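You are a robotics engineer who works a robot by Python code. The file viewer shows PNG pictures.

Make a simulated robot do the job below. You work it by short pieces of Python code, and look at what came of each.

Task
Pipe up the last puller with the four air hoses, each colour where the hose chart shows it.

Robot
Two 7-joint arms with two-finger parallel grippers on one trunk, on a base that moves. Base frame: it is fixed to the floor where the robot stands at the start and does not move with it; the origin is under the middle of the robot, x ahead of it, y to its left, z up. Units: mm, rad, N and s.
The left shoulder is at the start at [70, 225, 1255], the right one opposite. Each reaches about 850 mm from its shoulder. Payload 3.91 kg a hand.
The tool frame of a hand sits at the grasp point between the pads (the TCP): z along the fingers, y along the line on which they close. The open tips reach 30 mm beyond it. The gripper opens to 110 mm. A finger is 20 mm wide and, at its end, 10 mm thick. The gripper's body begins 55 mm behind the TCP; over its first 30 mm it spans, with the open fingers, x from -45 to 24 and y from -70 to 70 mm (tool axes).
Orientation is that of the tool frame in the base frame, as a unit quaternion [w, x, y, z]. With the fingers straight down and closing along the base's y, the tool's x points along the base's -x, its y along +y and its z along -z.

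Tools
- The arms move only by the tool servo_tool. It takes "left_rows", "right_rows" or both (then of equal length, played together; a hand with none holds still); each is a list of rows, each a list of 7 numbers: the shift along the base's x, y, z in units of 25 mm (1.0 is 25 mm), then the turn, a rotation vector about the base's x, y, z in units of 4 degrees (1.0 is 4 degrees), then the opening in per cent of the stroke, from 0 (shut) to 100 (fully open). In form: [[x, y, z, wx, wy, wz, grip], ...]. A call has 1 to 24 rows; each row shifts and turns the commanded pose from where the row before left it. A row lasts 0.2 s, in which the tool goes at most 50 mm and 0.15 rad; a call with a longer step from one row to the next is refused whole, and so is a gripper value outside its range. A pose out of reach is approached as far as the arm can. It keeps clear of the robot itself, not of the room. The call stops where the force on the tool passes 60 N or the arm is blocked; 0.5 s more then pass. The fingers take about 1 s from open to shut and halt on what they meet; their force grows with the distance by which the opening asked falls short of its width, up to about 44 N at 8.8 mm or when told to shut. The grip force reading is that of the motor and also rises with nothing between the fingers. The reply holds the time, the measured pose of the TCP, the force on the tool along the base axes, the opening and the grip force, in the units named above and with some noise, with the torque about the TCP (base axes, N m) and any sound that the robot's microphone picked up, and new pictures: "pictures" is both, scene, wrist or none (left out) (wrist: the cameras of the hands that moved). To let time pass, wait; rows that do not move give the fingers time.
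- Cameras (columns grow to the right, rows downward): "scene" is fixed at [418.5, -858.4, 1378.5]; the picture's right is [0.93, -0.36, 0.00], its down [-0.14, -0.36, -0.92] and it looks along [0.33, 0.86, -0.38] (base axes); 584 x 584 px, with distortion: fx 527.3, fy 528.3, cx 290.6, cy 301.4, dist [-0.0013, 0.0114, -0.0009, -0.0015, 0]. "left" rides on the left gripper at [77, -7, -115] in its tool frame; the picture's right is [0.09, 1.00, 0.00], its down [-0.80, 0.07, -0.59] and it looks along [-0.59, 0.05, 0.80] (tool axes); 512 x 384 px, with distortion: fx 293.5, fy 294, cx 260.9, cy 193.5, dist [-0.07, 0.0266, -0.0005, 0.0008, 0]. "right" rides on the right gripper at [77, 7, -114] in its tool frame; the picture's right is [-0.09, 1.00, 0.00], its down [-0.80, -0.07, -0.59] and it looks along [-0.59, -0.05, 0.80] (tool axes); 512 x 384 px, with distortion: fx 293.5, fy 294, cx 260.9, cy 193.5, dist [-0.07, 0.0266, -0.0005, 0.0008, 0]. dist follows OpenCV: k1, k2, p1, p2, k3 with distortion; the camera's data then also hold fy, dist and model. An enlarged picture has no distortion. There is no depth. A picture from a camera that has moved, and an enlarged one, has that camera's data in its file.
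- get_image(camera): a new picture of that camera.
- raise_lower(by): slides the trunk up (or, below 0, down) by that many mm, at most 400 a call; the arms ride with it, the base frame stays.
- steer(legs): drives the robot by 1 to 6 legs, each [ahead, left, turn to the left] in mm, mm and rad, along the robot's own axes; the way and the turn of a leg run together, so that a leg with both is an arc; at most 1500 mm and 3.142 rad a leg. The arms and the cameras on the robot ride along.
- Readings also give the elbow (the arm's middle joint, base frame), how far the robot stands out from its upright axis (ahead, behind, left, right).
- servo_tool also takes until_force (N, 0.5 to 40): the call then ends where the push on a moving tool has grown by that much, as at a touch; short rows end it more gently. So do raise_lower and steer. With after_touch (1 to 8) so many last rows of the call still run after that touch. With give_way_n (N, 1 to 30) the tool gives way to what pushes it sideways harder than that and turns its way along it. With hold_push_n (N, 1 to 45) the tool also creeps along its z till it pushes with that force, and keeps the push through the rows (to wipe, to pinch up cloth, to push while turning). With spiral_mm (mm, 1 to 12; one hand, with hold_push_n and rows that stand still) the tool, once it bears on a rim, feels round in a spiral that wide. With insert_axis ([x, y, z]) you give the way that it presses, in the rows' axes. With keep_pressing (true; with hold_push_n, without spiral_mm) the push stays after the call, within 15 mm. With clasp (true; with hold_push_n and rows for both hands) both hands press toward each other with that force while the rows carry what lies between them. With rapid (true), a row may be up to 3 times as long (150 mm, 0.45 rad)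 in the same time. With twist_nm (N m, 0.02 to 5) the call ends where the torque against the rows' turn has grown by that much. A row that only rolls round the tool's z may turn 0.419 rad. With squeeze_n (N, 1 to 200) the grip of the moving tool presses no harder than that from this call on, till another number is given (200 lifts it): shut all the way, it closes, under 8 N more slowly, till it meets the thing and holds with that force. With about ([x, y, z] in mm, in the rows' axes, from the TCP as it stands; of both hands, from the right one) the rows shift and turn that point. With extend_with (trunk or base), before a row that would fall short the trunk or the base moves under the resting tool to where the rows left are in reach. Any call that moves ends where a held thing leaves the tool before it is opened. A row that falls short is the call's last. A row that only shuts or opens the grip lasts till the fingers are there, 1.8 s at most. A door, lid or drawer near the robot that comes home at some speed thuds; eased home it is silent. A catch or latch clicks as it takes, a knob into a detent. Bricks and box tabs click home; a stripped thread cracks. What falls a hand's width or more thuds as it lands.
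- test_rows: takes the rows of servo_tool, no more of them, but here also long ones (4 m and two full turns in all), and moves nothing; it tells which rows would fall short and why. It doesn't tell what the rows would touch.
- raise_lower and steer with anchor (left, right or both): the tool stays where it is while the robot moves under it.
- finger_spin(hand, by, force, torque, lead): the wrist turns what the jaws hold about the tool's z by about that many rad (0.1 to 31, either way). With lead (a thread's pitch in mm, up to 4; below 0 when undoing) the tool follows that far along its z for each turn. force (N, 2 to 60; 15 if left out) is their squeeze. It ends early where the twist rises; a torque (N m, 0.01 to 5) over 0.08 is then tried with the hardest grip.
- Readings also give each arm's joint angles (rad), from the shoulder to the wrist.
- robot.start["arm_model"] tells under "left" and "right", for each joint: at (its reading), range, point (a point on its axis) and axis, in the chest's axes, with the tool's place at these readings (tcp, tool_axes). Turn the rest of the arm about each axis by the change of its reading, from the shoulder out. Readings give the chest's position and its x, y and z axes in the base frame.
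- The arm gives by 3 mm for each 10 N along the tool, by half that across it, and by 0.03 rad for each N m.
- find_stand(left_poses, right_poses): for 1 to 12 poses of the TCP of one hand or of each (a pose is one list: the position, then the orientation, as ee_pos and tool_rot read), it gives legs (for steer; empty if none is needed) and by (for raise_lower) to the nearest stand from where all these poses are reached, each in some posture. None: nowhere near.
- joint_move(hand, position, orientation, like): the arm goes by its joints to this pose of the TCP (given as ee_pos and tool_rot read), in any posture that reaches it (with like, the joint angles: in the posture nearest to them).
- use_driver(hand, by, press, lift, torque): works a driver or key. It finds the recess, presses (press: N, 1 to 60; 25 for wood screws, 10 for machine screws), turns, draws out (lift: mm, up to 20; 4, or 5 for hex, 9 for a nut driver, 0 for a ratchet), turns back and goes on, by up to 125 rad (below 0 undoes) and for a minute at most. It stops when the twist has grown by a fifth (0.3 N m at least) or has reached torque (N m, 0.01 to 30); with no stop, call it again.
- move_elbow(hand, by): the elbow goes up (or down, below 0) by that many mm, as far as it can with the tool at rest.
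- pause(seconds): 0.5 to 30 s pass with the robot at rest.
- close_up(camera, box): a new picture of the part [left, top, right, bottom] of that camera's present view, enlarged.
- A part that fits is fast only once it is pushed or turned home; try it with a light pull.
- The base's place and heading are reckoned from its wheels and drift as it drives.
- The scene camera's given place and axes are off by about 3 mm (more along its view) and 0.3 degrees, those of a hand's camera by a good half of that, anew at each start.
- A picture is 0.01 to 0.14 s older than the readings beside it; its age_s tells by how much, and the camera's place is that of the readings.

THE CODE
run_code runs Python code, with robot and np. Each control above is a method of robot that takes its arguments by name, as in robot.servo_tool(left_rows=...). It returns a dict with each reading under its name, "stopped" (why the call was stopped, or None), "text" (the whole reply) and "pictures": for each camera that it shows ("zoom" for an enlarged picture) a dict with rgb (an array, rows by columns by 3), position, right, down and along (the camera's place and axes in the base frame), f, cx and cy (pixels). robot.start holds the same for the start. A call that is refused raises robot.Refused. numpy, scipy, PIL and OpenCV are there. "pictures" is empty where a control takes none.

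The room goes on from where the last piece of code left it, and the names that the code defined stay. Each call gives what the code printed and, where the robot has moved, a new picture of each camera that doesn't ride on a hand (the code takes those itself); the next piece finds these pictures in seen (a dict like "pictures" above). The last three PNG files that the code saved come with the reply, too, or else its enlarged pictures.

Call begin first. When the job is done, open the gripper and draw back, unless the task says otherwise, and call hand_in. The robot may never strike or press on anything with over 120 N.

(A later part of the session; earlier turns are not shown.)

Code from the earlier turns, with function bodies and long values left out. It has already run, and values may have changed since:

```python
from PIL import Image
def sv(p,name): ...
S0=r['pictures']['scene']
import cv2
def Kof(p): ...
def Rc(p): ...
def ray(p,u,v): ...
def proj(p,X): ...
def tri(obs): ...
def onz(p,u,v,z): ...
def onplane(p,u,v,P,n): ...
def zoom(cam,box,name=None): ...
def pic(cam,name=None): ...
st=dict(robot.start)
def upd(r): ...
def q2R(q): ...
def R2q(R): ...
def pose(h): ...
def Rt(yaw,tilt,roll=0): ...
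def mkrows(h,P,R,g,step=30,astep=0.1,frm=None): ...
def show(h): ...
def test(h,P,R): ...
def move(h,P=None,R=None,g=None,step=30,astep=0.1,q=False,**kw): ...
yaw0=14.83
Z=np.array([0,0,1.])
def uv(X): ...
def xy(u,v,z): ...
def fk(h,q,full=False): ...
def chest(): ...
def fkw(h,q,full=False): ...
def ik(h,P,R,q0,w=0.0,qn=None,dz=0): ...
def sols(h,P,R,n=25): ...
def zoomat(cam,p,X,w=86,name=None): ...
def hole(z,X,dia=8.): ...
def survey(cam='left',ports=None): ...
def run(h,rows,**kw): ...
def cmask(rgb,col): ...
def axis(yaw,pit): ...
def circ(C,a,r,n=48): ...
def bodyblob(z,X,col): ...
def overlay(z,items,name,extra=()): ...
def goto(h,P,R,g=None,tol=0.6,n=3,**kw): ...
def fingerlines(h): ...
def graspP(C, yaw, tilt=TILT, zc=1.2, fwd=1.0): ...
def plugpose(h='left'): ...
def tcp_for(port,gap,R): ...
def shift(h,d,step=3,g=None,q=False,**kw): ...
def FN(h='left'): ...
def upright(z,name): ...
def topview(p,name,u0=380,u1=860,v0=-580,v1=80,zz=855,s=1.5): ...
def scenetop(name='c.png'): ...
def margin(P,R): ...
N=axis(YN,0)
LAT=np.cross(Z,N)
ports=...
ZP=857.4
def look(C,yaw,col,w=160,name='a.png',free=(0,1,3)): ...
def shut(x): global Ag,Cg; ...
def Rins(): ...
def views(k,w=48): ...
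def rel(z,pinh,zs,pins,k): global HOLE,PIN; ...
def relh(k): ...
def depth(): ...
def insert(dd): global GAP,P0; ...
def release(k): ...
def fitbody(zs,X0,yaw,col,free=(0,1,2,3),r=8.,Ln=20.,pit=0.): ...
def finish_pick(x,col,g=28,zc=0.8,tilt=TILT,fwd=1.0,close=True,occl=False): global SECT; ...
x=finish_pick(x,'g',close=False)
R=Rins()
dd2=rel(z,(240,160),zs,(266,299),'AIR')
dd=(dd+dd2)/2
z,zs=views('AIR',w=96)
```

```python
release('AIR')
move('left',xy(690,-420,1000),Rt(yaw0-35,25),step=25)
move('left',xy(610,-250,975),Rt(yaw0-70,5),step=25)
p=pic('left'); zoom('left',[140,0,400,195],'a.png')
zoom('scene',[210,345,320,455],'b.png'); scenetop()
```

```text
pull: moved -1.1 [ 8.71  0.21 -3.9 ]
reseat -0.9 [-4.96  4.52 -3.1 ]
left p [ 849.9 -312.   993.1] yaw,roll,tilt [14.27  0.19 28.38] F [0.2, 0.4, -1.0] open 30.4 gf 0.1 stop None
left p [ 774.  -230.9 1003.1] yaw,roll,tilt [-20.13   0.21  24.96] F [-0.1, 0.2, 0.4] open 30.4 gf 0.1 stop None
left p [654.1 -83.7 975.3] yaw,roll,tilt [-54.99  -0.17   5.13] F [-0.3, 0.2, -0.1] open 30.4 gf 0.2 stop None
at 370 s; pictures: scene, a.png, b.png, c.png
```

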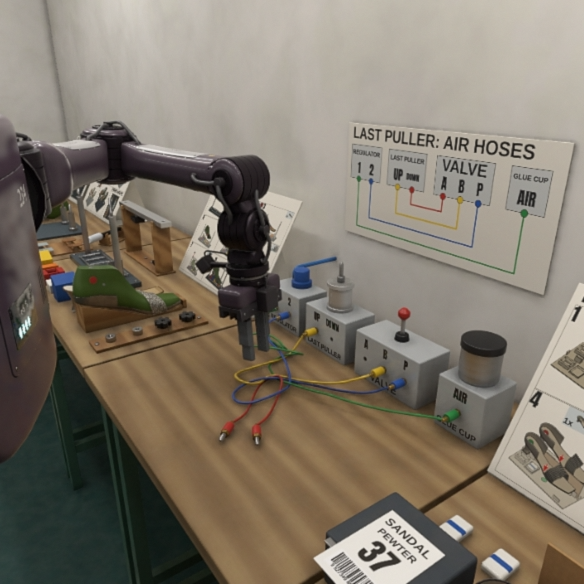

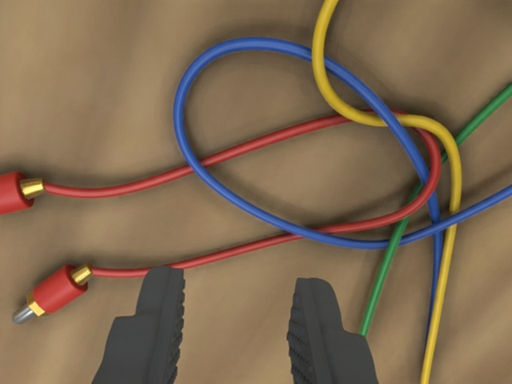

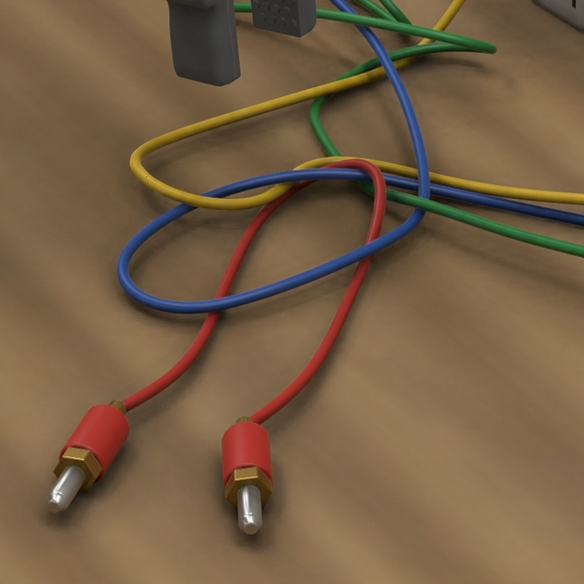

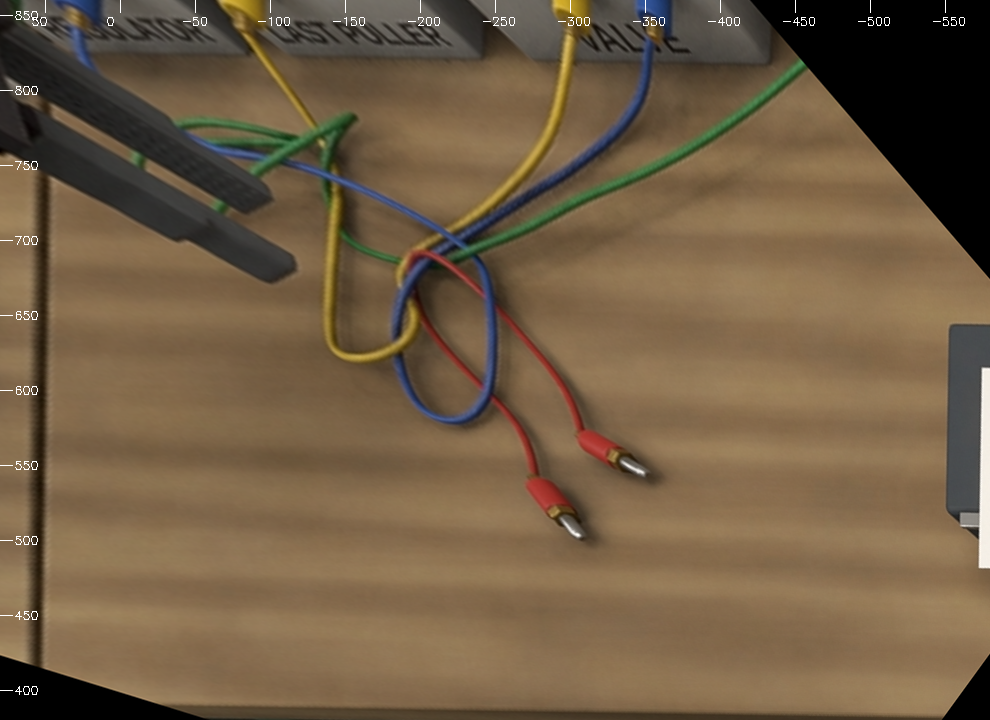

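```python
C=xy(560,-333,ZP);yw=yaw0-120
P,R=graspP(C,yw)
move('left',P+75*Z,R,step=25); print(st['left_joint angles'])
x,z=look(C,yw,'r',w=200,name='b.png')
x=finish_pick(x,'r',close=False)
```

```text
left p [ 629.8 -167.9  957. ] yaw,roll,tilt [-105.45    0.13   27.72] F [-0.1, -0.5, 0.4] open 30.4 gf 0.1 stop None
[1.51, 1.26, -1.717, 2.084, -1.089, 0.255, 0.703]
plug [ 553.46 -334.57  857.4 ] yaw,pitch [-105.21    0.  ] rms 0.21
left p [ 623.7 -169.2  900.8] yaw,roll,tilt [-105.35   -0.13   27.83] F [0.1, -0.8, -0.1] open 30.4 gf 0.1 stop None
plug [ 554.39 -334.85  857.4 ] yaw,pitch [-104.62    0.  ] rms 0.49
left p [ 625.6 -167.9  890.2] yaw,roll,tilt [-104.85    0.26   27.96] F [-0.3, 0.1, 1.0] open 30.4 gf 0.1 stop None
left p [ 627.  -170.8  882.2] yaw,roll,tilt [-104.3    -0.3    27.91] F [-0.1, -0.1, -0.1] open 30.4 gf 0.0 stop None
plug [ 552.03 -337.93  857.4 ] yaw,pitch [-105.07    0.  ] rms 0.47
plug in tool [-2.37 -2.92 29.34]
at 378 s; pictures: scene, b.png, a.png
```

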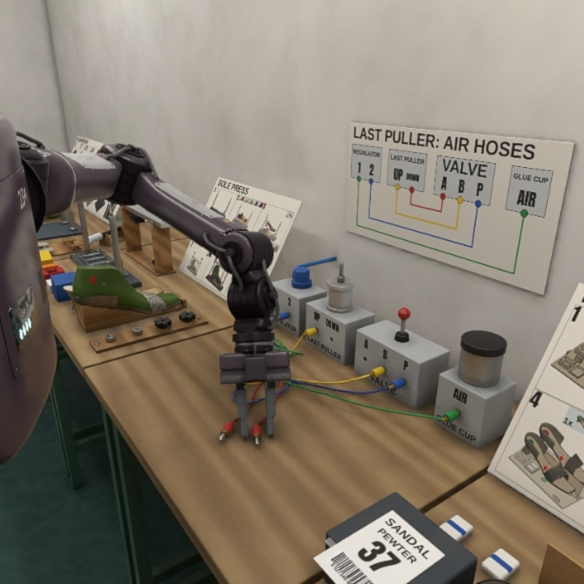

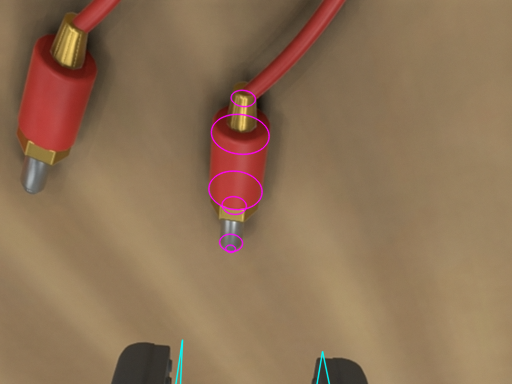

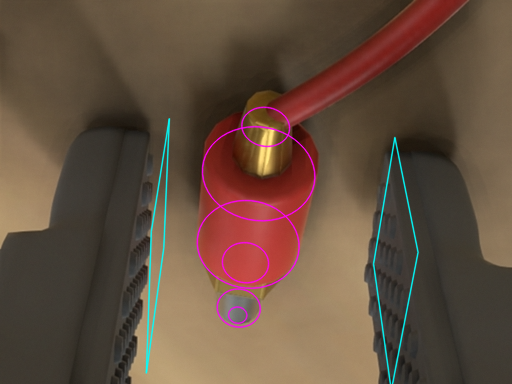

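```python
p,T=pose('left')
shift('left',axis(x[3],0)*1.5-T[:,1]*1.5-Z*1.2,step=0.7,until_force=2.5)
x,z=look(x[:3],x[3],'r',w=128)
shut(x)
R=Rins()
shift('left',Z*35,step=6)
move('left',xy(620,-335,935),Rt(yaw0-70,28),step=8,until_force=6)
move('left',xy(700,-320,940),Rt(yaw0-15,28),step=8,until_force=6); print(st['left_joint angles'])
scenetop()
```

```text
STOPPED stopped in row 3 (left hand): the force on the tool changed by as much as was asked; the commanded pose now lies on the row's line, as far along as the tool got
left p [ 626.7 -170.8  882. ] yaw,roll,tilt [-104.48   -0.33   28.  ] F [-0.2, -0.5, 2.1] open 30.3 gf 0.2 stop stopped in row 3 (left hand): the force on the tool changed by as much as was asked; the commanded pose now lies on the row's line, as far along as the tool got
plug [ 552.01 -337.87  857.4 ] yaw,pitch [-105.24    0.  ] rms 0.49
left p [ 626.3 -169.7  880.2] yaw,roll,tilt [-104.48   -0.33   28.  ] F [0.9, 0.1, 1.8] open 13.5 gf 43.6 stop None
[-4.02 -0.5  27.97] [-0.88  0.    0.47]
left p [ 625.  -170.4  914.5] yaw,roll,tilt [-104.32   -0.37   28.  ] F [-0.4, 0.3, -0.5] open 13.5 gf 44.1 stop None
left p [ 689.  -164.4  935.2] yaw,roll,tilt [-55.22   0.09  27.65] F [0.4, -0.9, -0.1] open 13.5 gf 43.9 stop None
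left p [ 758.  -131.   941.3] yaw,roll,tilt [-0.53 -0.22 28.13] F [1.0, -0.6, 0.2] open 13.5 gf 43.2 stop None
[1.342, 1.084, -1.578, 1.986, -1.114, -0.588, 2.47]
at 389 s; pictures: scene, a.png, b.png, c.png
```

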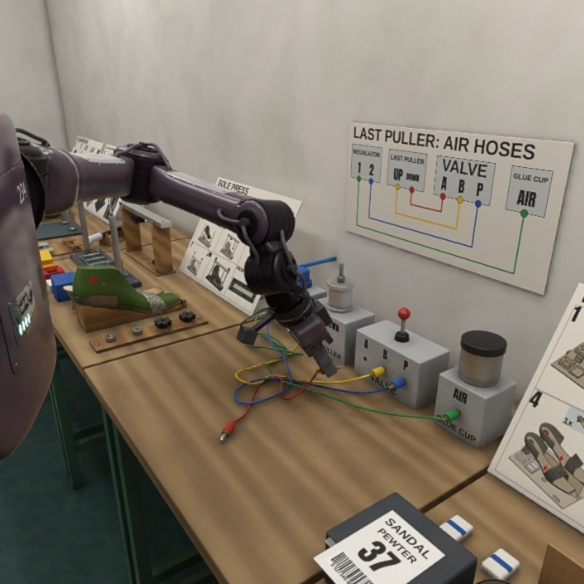

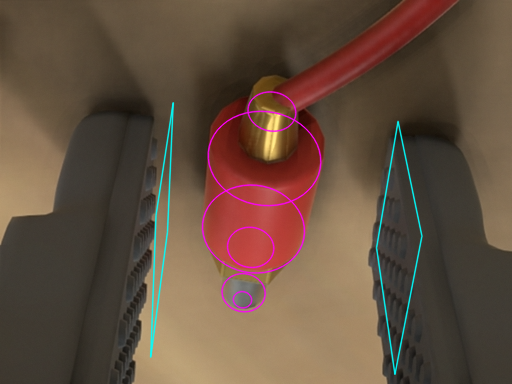

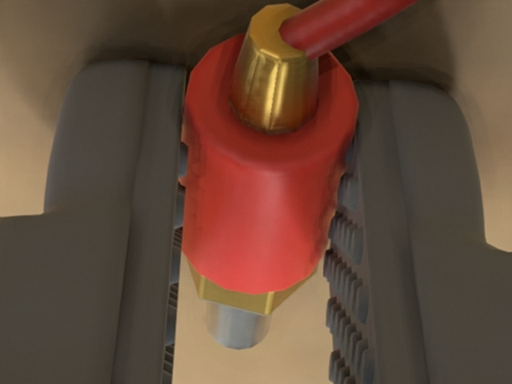

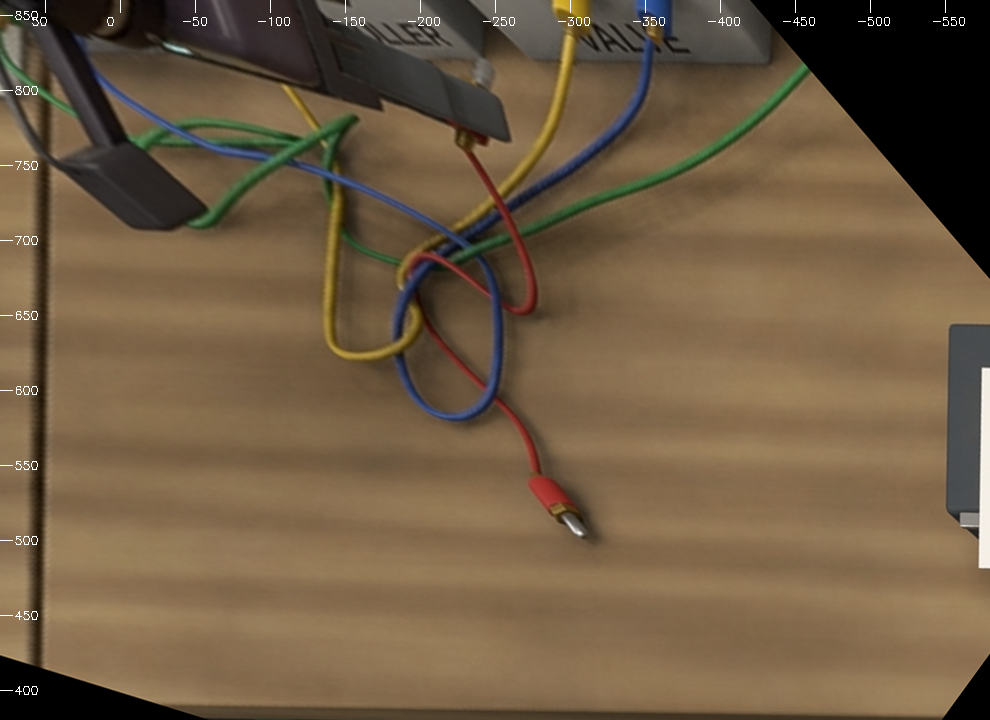

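```python
Cg=np.array([0.1,-0.5,27.3])
move('left',tcp_for(ports['A'],20,R)+16*Z,R,step=6,until_force=6)
goto('left',tcp_for(ports['A'],17,R),R,step=4); print(st['left_joint angles'])
z,zs=views('A'); scenetop()
```

```text
left p [806.  -99.5 934.9] yaw,roll,tilt [13.94  0.33 27.92] F [0.7, 0.5, 0.3] open 13.5 gf 43.5 stop None
left p [808.6 -98.3 920.6] yaw,roll,tilt [13.9   0.18 28.23] F [0.3, -0.3, -0.6] open 13.5 gf 44.1 stop None
[1.307, 0.979, -1.557, 1.74, -1.138, -0.616, 2.594]
at 395 s; pictures: scene, a.png, b.png, c.png
```

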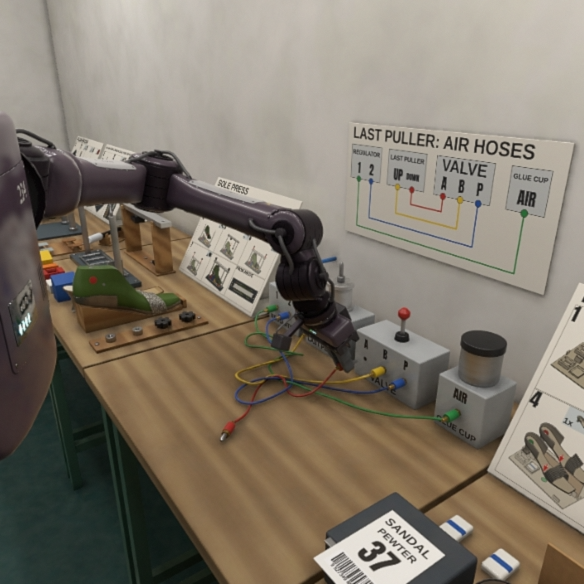

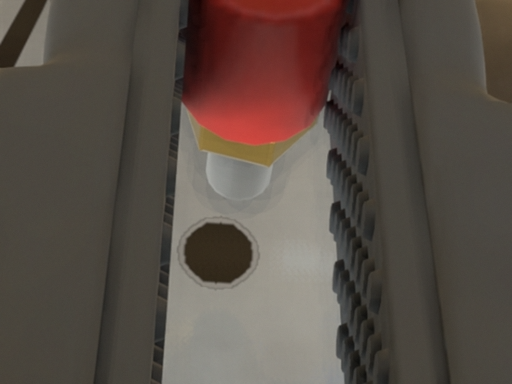

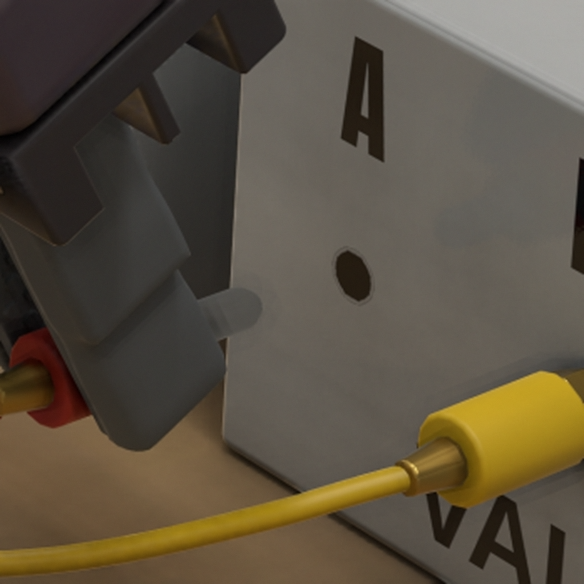

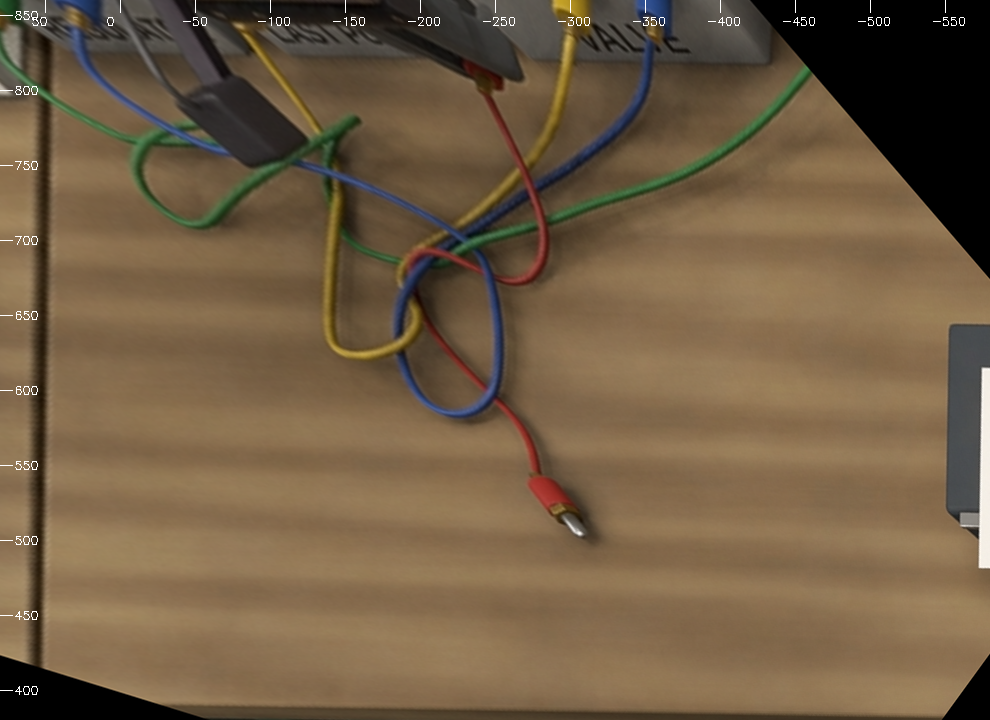

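```python
dd=rel(z,(238,167.5),zs,(241,310),'A')
shift('left',N*(dd@N-15)+LAT*(dd@LAT)+Z*dd[2],step=2)
dd=relh('A')
if abs(dd@LAT)<1.5 and abs(dd[2])<1.5: ok=insert(dd)
z,zs=views('A')
```

```text
hole-pin: along 22.52 lat -0.91 z -0.66 [0.01, 0.01] pin in tool [-23.46   0.48  41.2 ] cam [ -2.46  -9.81 184.33] hole [ 819.17 -303.36  894.75] [7.14 8.05]
left p [817.1 -96.5 918.5] yaw,roll,tilt [14.01  0.16 28.12] F [0.0, -0.2, -0.8] open 13.5 gf 44.1 stop None
hand only: along 14.43 lat -0.36 z 1.15 [7.13 7.95]
depth 9.9 [-4.57  2.37 -1.4 ]
depth 11.4 [-8.03  1.68 -1.3 ] [0.02, 0.18, 0.09]
depth 12.8 [-8.45  2.09 -1.4 ] [-0.04, 0.24, 0.05]
  !! heard: snap
depth 15.2 [-8.88  1.99 -1.4 ] [0.03, 0.23, 0.05]
depth 16.7 [-10.87   3.1   -1.8 ] [-0.04, 0.24, 0.07]
depth 16.8 [-16.23   1.44  -1.9 ] [-0.08, 0.31, 0.09]
depth 16.8 [-19.46   3.37   1.3 ] [-0.01, 0.34, 0.14]
depth 16.9 [-23.46   2.61   2.  ] [0.0, 0.35, 0.2]
at 406 s; pictures: scene, a.png, b.png
```

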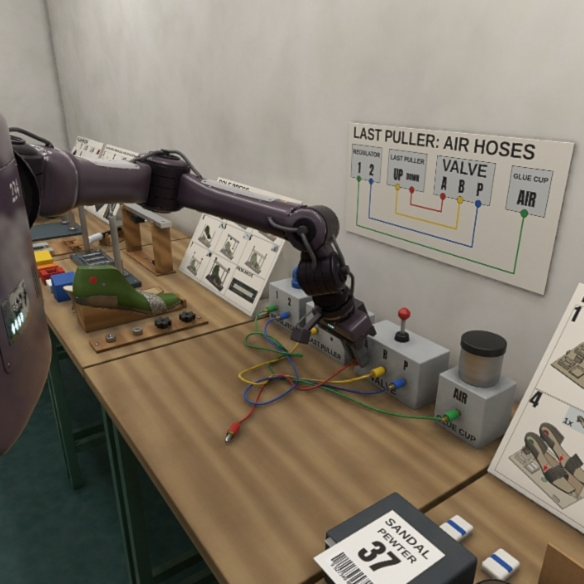

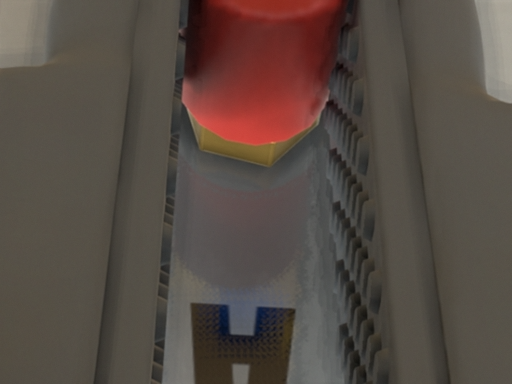

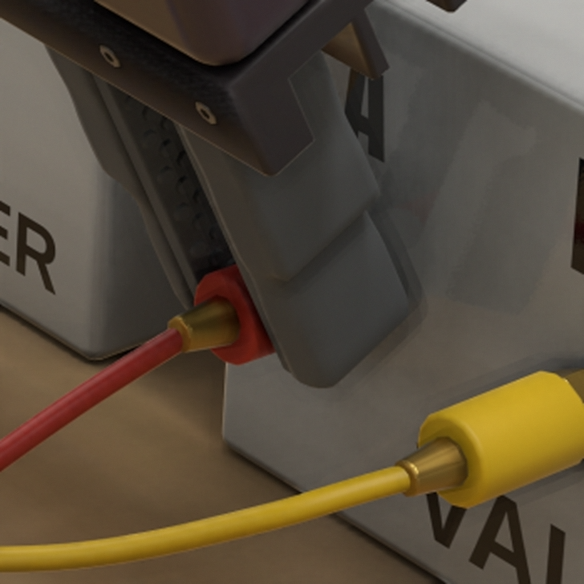

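```python
release('A')
move('left',xy(620,-270,985),Rt(yaw0-70,8),step=25)
p=pic('left'); zoom('left',[100,0,400,225],'a.png')
zoom('scene',[210,345,330,465],'b.png'); scenetop()
```

```text
pull: moved -1.2 [ 5.16  1.3  -0.9 ]
reseat -0.9 [-9.46  0.07  1.4 ]
left p [ 796.4 -103.2  992.7] yaw,roll,tilt [14.07 -0.09 28.09] F [0.1, -0.8, 0.6] open 30.4 gf 0.1 stop None
left p [ 671.3 -101.8  987. ] yaw,roll,tilt [-55.2   -0.16   8.11] F [1.3, -0.5, 1.5] open 30.4 gf 0.1 stop None
at 420 s; pictures: scene, a.png, b.png, c.png
```

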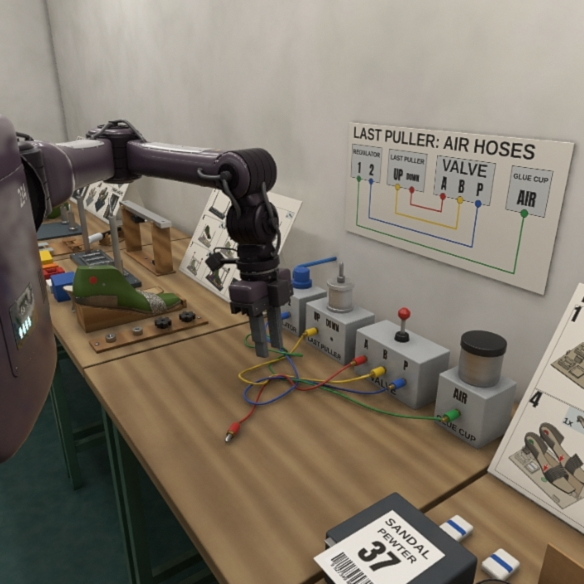

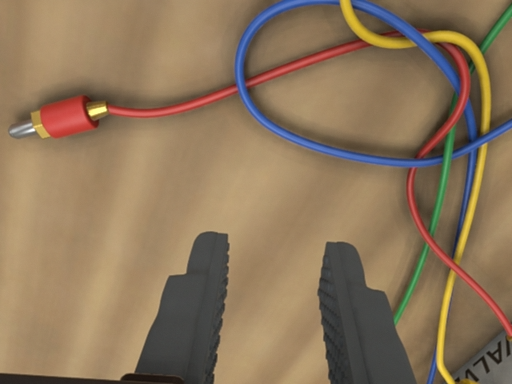

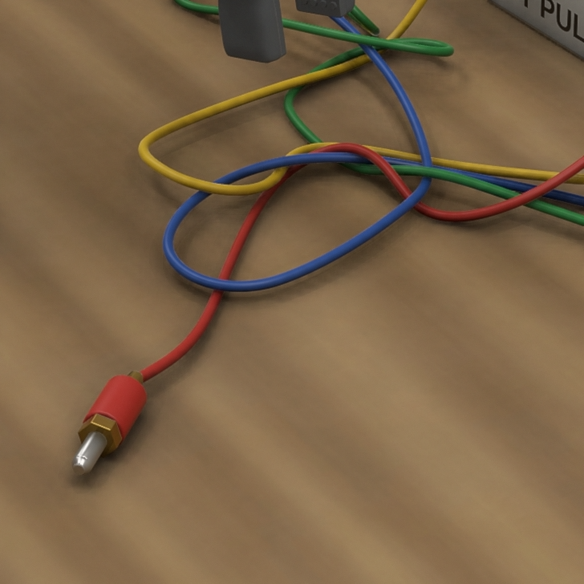

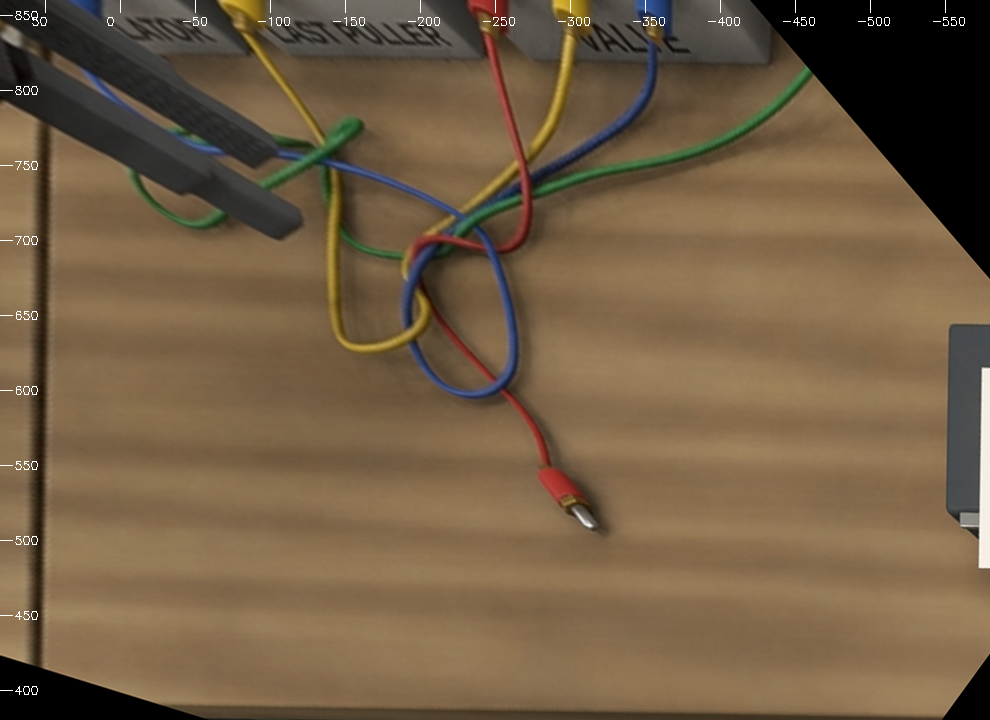

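```python
C=xy(528,-305,ZP);yw=yaw0-137
P,R=graspP(C,yw)
move('left',P+75*Z,R,step=25); print(st['left_joint angles'])
x,z=look(C,yw,'r',w=200,name='b.png')
x=finish_pick(x,'r',close=False)
```

```text
left p [ 594.  -150.   959.1] yaw,roll,tilt [-121.81    0.37   28.15] F [1.3, -0.3, 1.1] open 30.4 gf 0.0 stop None
[1.398, 1.279, -1.618, 2.094, -1.218, 0.302, 0.394]
plug [ 526.86 -308.33  857.4 ] yaw,pitch [-126.95    0.  ] rms 0.20
left p [ 596.2 -152.2  900.9] yaw,roll,tilt [-127.21    0.14   28.11] F [0.4, -0.2, 0.3] open 30.4 gf 0.0 stop None
plug [ 525.64 -308.53  857.4 ] yaw,pitch [-126.55    0.  ] rms 0.43
left p [ 596.9 -153.2  887.7] yaw,roll,tilt [-126.68    0.32   27.74] F [-0.6, -1.4, -0.1] open 30.4 gf 0.1 stop None
left p [ 594.8 -154.1  879.8] yaw,roll,tilt [-126.57   -0.29   27.84] F [0.7, 0.3, 0.8] open 30.2 gf 0.0 stop None
plug [ 526.54 -307.84  857.4 ] yaw,pitch [-126.3    0. ] rms 0.59
plug in tool [ 0.57 -0.32 25.03]
at 431 s; pictures: scene, b.png, a.png
```

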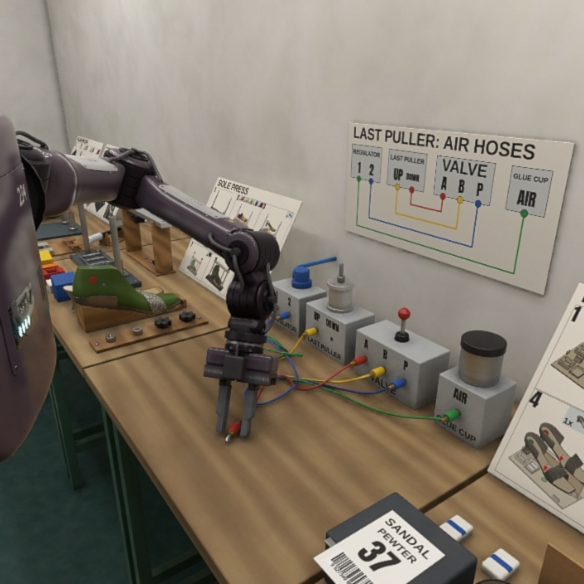

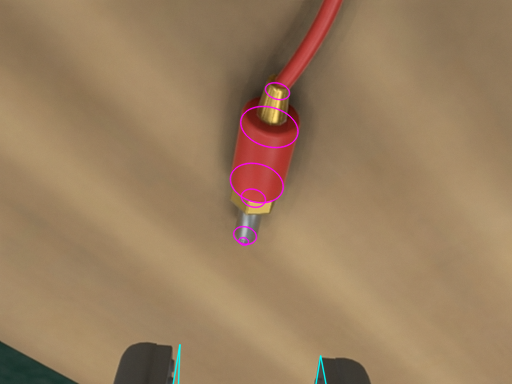

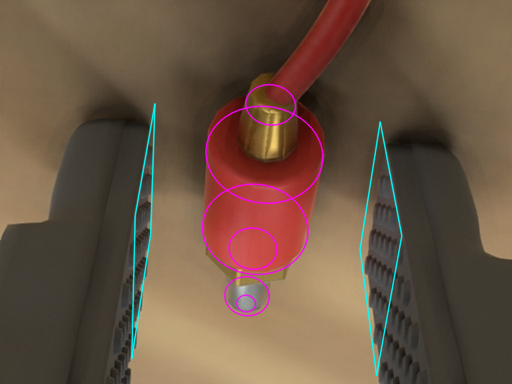

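```python
shut(x); Cg=np.array([0.6,-0.5,27.0])
R=Rins()
shift('left',Z*25,step=6)
def viaplug(u,v,zz,yaw,**kw):
    T=Rt(yaw,28); return move('left',xy(u,v,zz)-T@Cg,T,step=8,until_force=5,**kw)
for w in [(585,-345,890,yaw0-100),(660,-350,915,yaw0-55),(725,-290,930,yaw0-15)]:
    r=viaplug(*w)
    if r['stopped']: break
print(st['left_joint angles'])
zoom('scene',[230,325,370,435],'a.png'); scenetop()
```

```text
left p [ 594.7 -154.6  881.1] yaw,roll,tilt [-126.65   -0.16   27.9 ] F [1.2, -0.8, 2.8] open 13.8 gf 43.7 stop None
[ 1.62 -0.5  25.96] [-0.88  0.    0.47]
left p [ 595.5 -153.5  905.8] yaw,roll,tilt [-126.67   -0.26   27.85] F [0.5, -0.1, 0.2] open 13.8 gf 43.9 stop None
left p [ 653.9 -173.7  914.7] yaw,roll,tilt [-85.11  -0.14  28.09] F [0.0, 0.3, -0.7] open 13.8 gf 43.7 stop None
left p [ 717.8 -158.6  938.6] yaw,roll,tilt [-40.26   0.02  27.98] F [0.1, 0.1, -0.6] open 13.8 gf 44.0 stop None
left p [762.9 -96.1 953.8] yaw,roll,tilt [-0.17  0.28 28.13] F [-0.7, 0.9, -0.9] open 13.8 gf 44.0 stop None
[1.312, 1.18, -1.482, 1.995, -1.143, -0.539, 2.393]
at 443 s; pictures: scene, b.png, a.png, c.png
```

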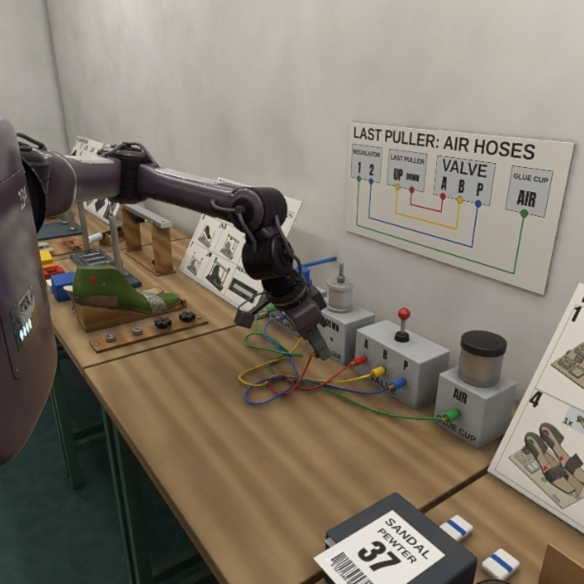

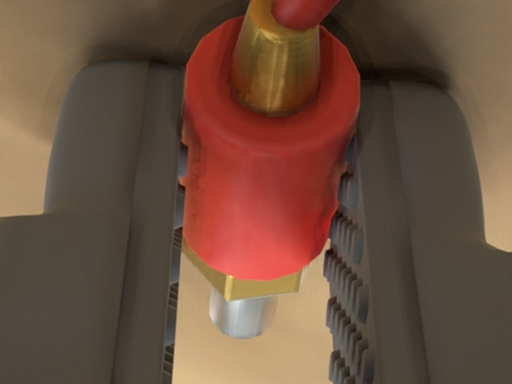

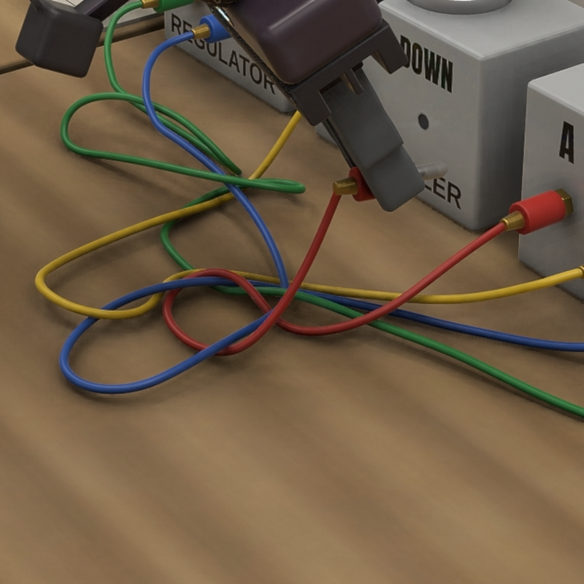

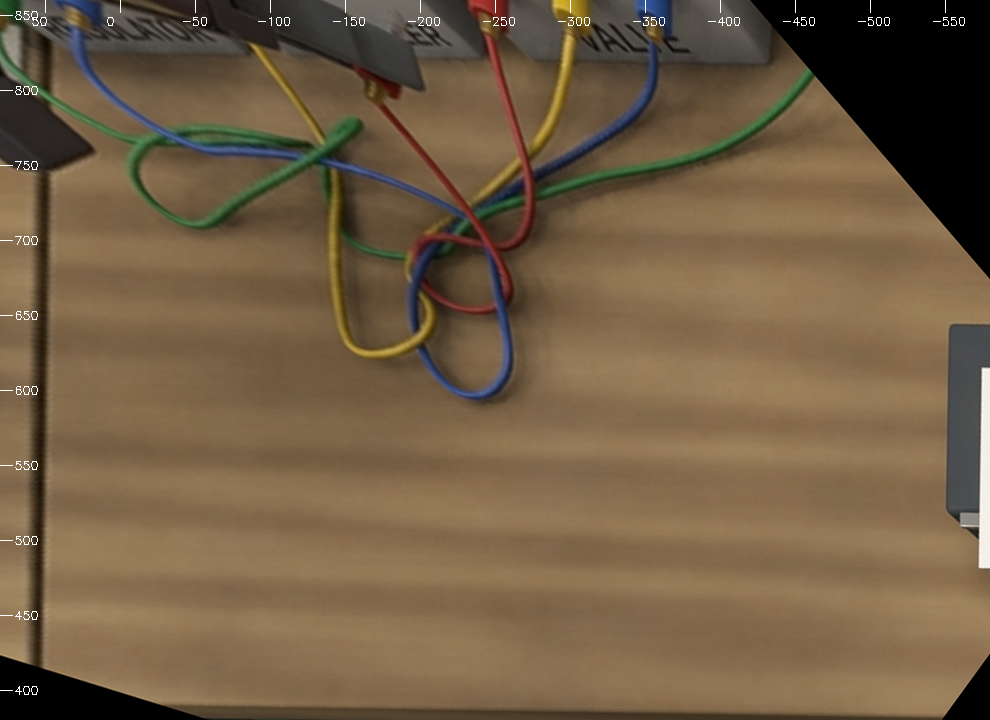

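```python
move('left',tcp_for(ports['DN'],20,R)+16*Z,R,step=6,until_force=5)
goto('left',tcp_for(ports['DN'],17,R),R,step=4); print(st['left_joint angles'])
z,zs=views('DN'); scenetop()
```

```text
left p [784.2  -1.5 934.5] yaw,roll,tilt [13.87  0.17 27.39] F [-0.8, 0.0, -1.0] open 13.8 gf 43.8 stop None
left p [783.9  -1.5 917.8] yaw,roll,tilt [13.9  -0.24 27.71] F [0.3, 0.3, 0.0] open 13.8 gf 44.5 stop None
[1.25, 1.281, -1.527, 1.829, -0.997, -0.52, 2.361]
at 450 s; pictures: scene, a.png, b.png, c.png
```

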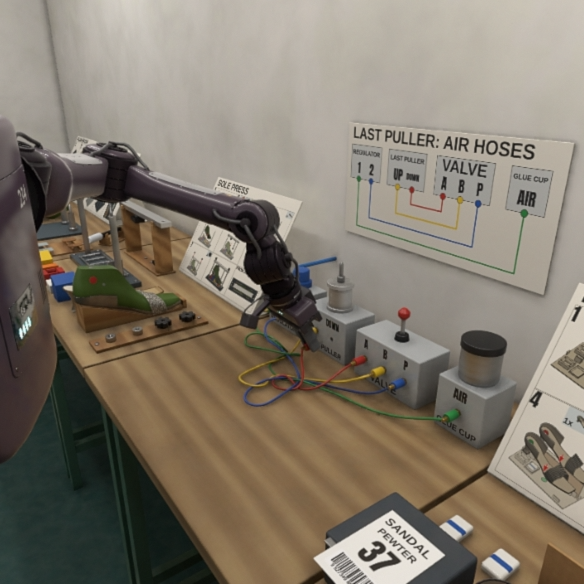

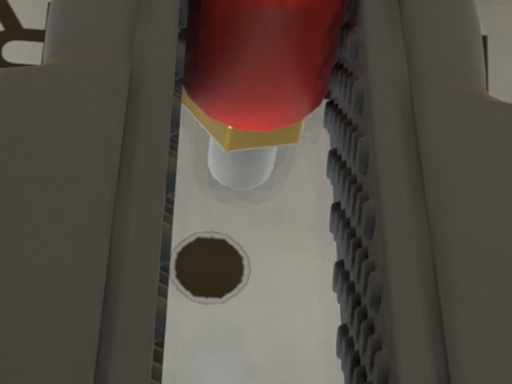

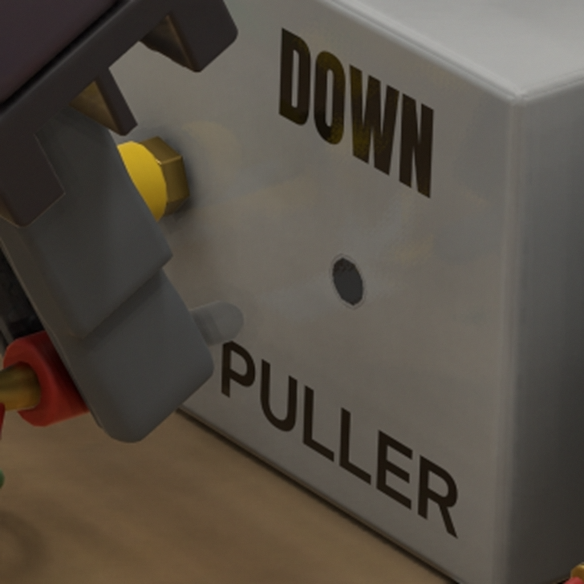

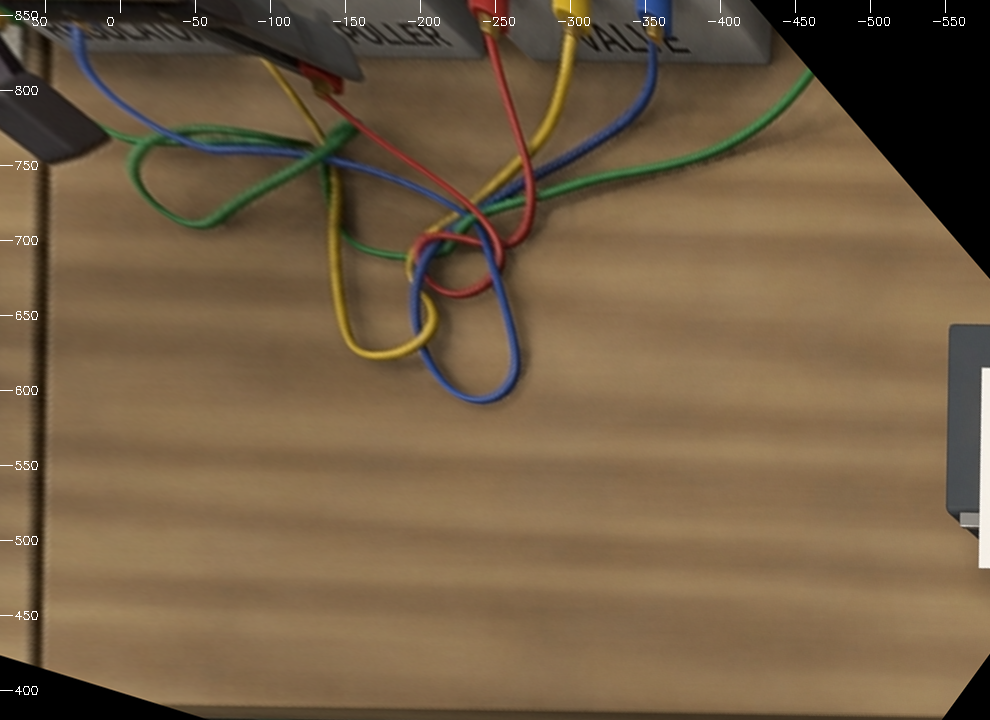

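```python
dd=rel(z,(241,157),zs,(224,323),'DN')
shift('left',N*(dd@N-15)+LAT*(dd@LAT)+Z*dd[2],step=2)
dd=relh('DN')
if abs(dd@LAT)<1.5 and abs(dd[2])<1.5: ok=insert(dd)
z,zs=views('DN')
```

```text
hole-pin: along 24.66 lat -2.05 z 1.41 [0.09, 0.09] pin in tool [-22.75  -0.41  40.05] cam [ -2.17 -10.93 182.93] hole [ 820.78 -205.68  894.33] [7.17 8.12]
left p [794.3   0.9 919.3] yaw,roll,tilt [13.9  -0.24 27.71] F [-0.1, -0.2, -0.6] open 13.8 gf 44.2 stop None
hand only: along 14.01 lat -0.07 z -0.30 [6.56 8.04]
depth 10.3 [-2.89  2.05 -1.6 ]
depth 11.0 [-4.66  1.15 -1.5 ] [-0.02, 0.12, 0.07]
depth 13.0 [-9.29  0.75 -2.  ] [-0.06, 0.23, 0.04]
depth 14.4 [-11.26   0.73   0.  ] [-0.02, 0.23, 0.06]
  !! heard: snap
depth 16.4 [-9.73  2.31 -0.3 ] [-0.01, 0.19, 0.04]
depth 18.1 [-10.99   0.56   0.5 ] [-0.05, 0.29, 0.01]
depth 18.1 [-16.72   3.21   1.3 ] [-0.05, 0.27, 0.11]
depth 18.3 [-21.45   2.84   1.2 ] [-0.02, 0.32, 0.11]
at 461 s; pictures: scene, a.png, b.png
```

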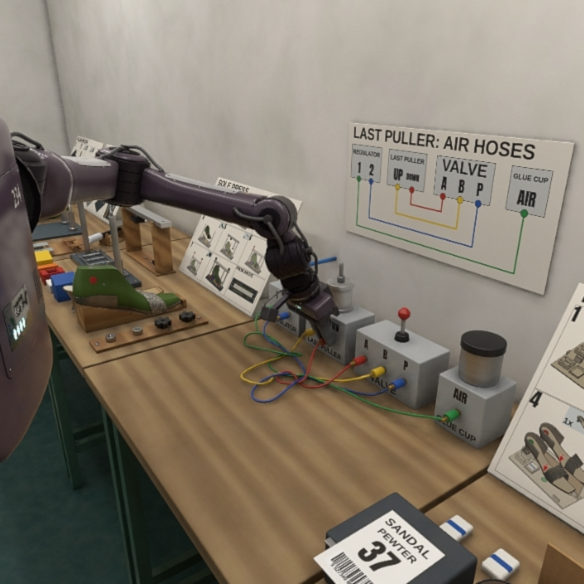

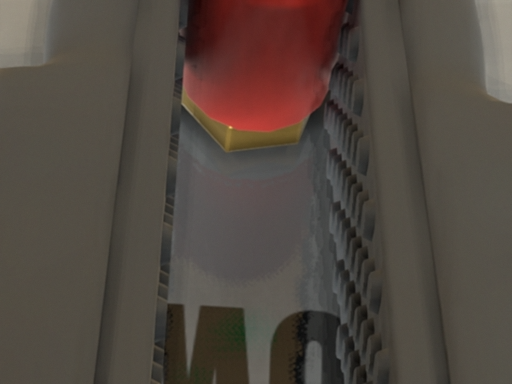

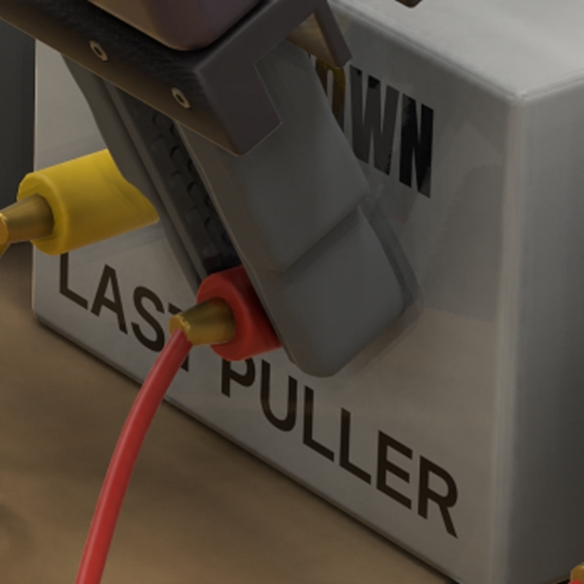

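```python
release('DN')
move('left',xy(640,-200,1080),Rt(yaw0-10,30),step=25)
move('left',xy(600,-150,1160),Rt(yaw0-15,30),g=100,step=25)
r=upd(robot.pause(seconds=4)); print([l for l in r['text'].split('\n') if 'heard' in l])
zoom('scene',[250,275,360,385],'a.png'); zoom('scene',[335,320,485,470],'b.png'); zoom('scene',[215,105,584,474],'c.png')
```

```text
pull: moved -0.6 [ 6.86  1.08 -2.7 ]
reseat -0.3 [-8.58 -0.55 -0.7 ]
left p [773.2  -5.4 995.4] yaw,roll,tilt [14.19 -0.13 28.22] F [0.7, 0.2, 0.5] open 30.5 gf 0.0 stop None
left p [ 671.5  -32.4 1079.7] yaw,roll,tilt [ 4.67  0.19 29.58] F [-0.6, -0.4, -0.6] open 30.5 gf 0.1 stop None
  !! left hand out of reach, approached as far as the arm can: row 1 (row 1: joint 3, 5 at its end (1 is at the shoulder); short by 20.0 mm and 0.017 rad)
left p [ 670.3  -34.1 1078.8] yaw,roll,tilt [ 4.75  0.06 29.33] F [-1.2, 0.3, -0.6] open 109.6 gf 0.0 stop None
[]
at 481 s; pictures: scene, a.png, b.png, c.png
```

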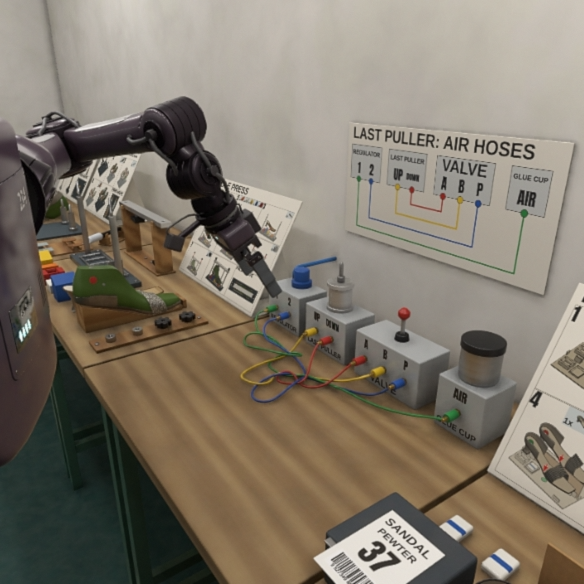

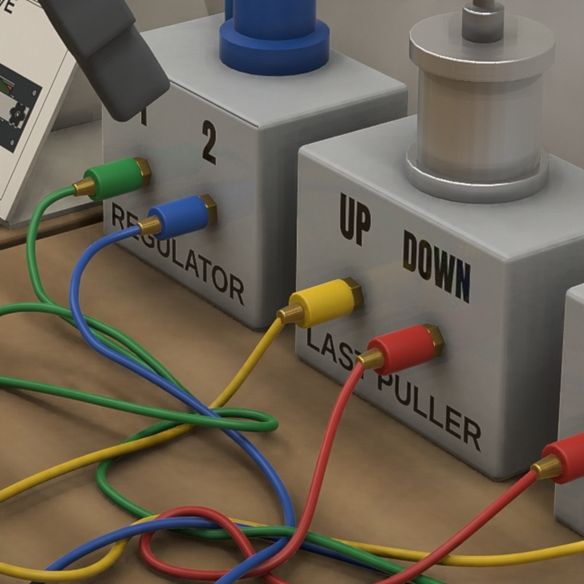

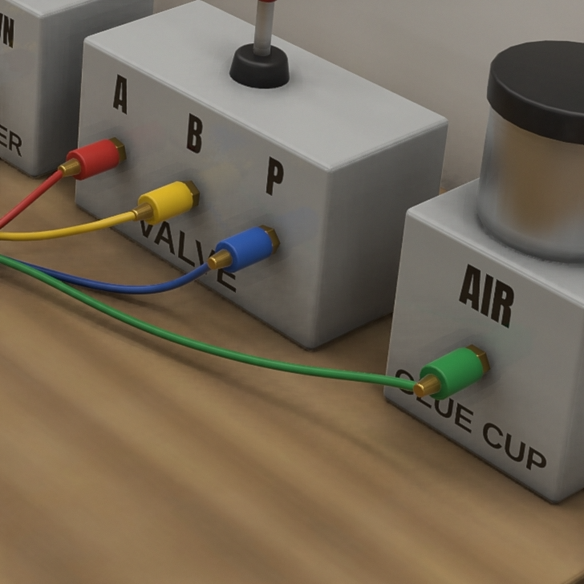

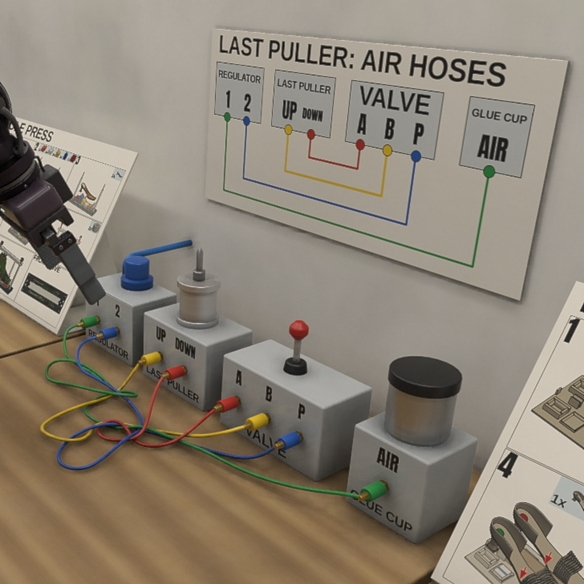

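```python
r=upd(robot.raise_lower(by=130)); show('left'); show('right')
Sf=pic('scene')
d=np.abs(cv2.GaussianBlur(Sf['rgb'].astype(np.float32),(0,0),1)-cv2.GaussianBlur(S0['rgb'].astype(np.float32),(0,0),1)).max(2)
Image.fromarray(np.clip(d*4,0,255).astype(np.uint8)).save('a.png')
zoom('scene',[250,285,346,381],'b.png')
```

```text
left p [ 671.4  -34.1 1209.8] yaw,roll,tilt [ 4.62 -0.03 29.46] F [0.2, -0.6, 0.4] open 109.6 gf 0.0 stop None
right p [ 618.6 -635.4 1690.1] yaw,roll,tilt [-8.31 -0.06 70.  ] F [-0.1, 0.0, -1.0] open 110.0 gf 0.0 stop None
at 483 s; pictures: scene, a.png, b.png
```

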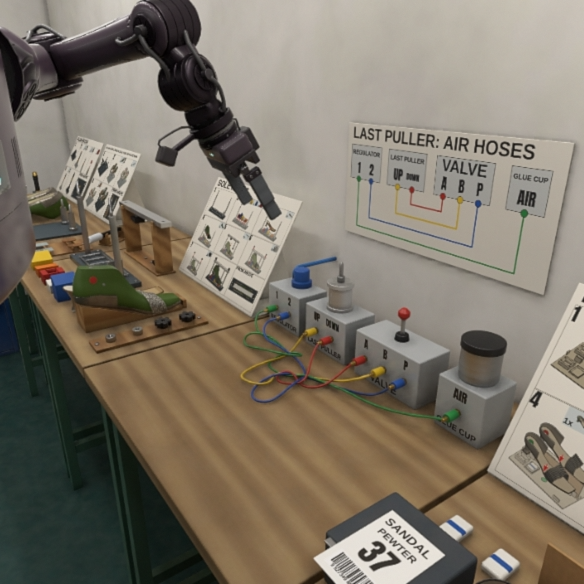

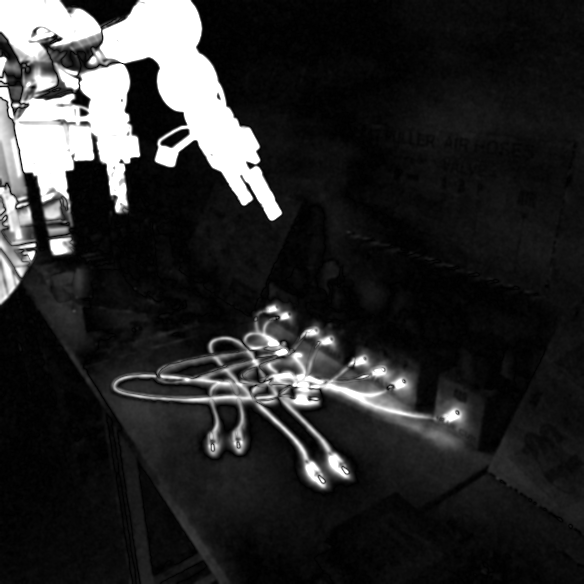

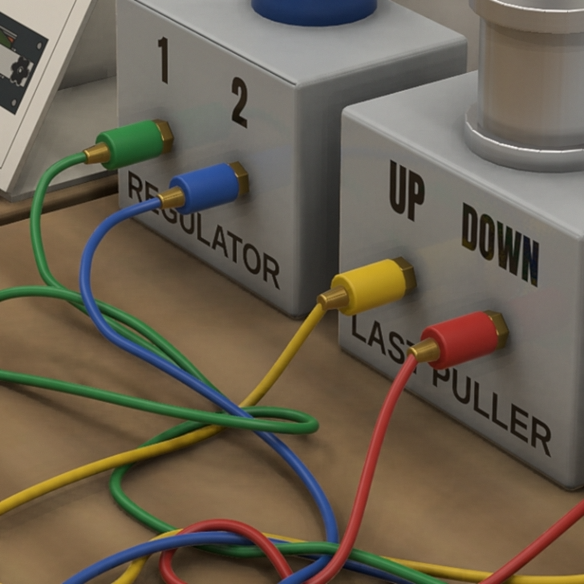

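Request:
hand_in()

```text
Handed in.
```

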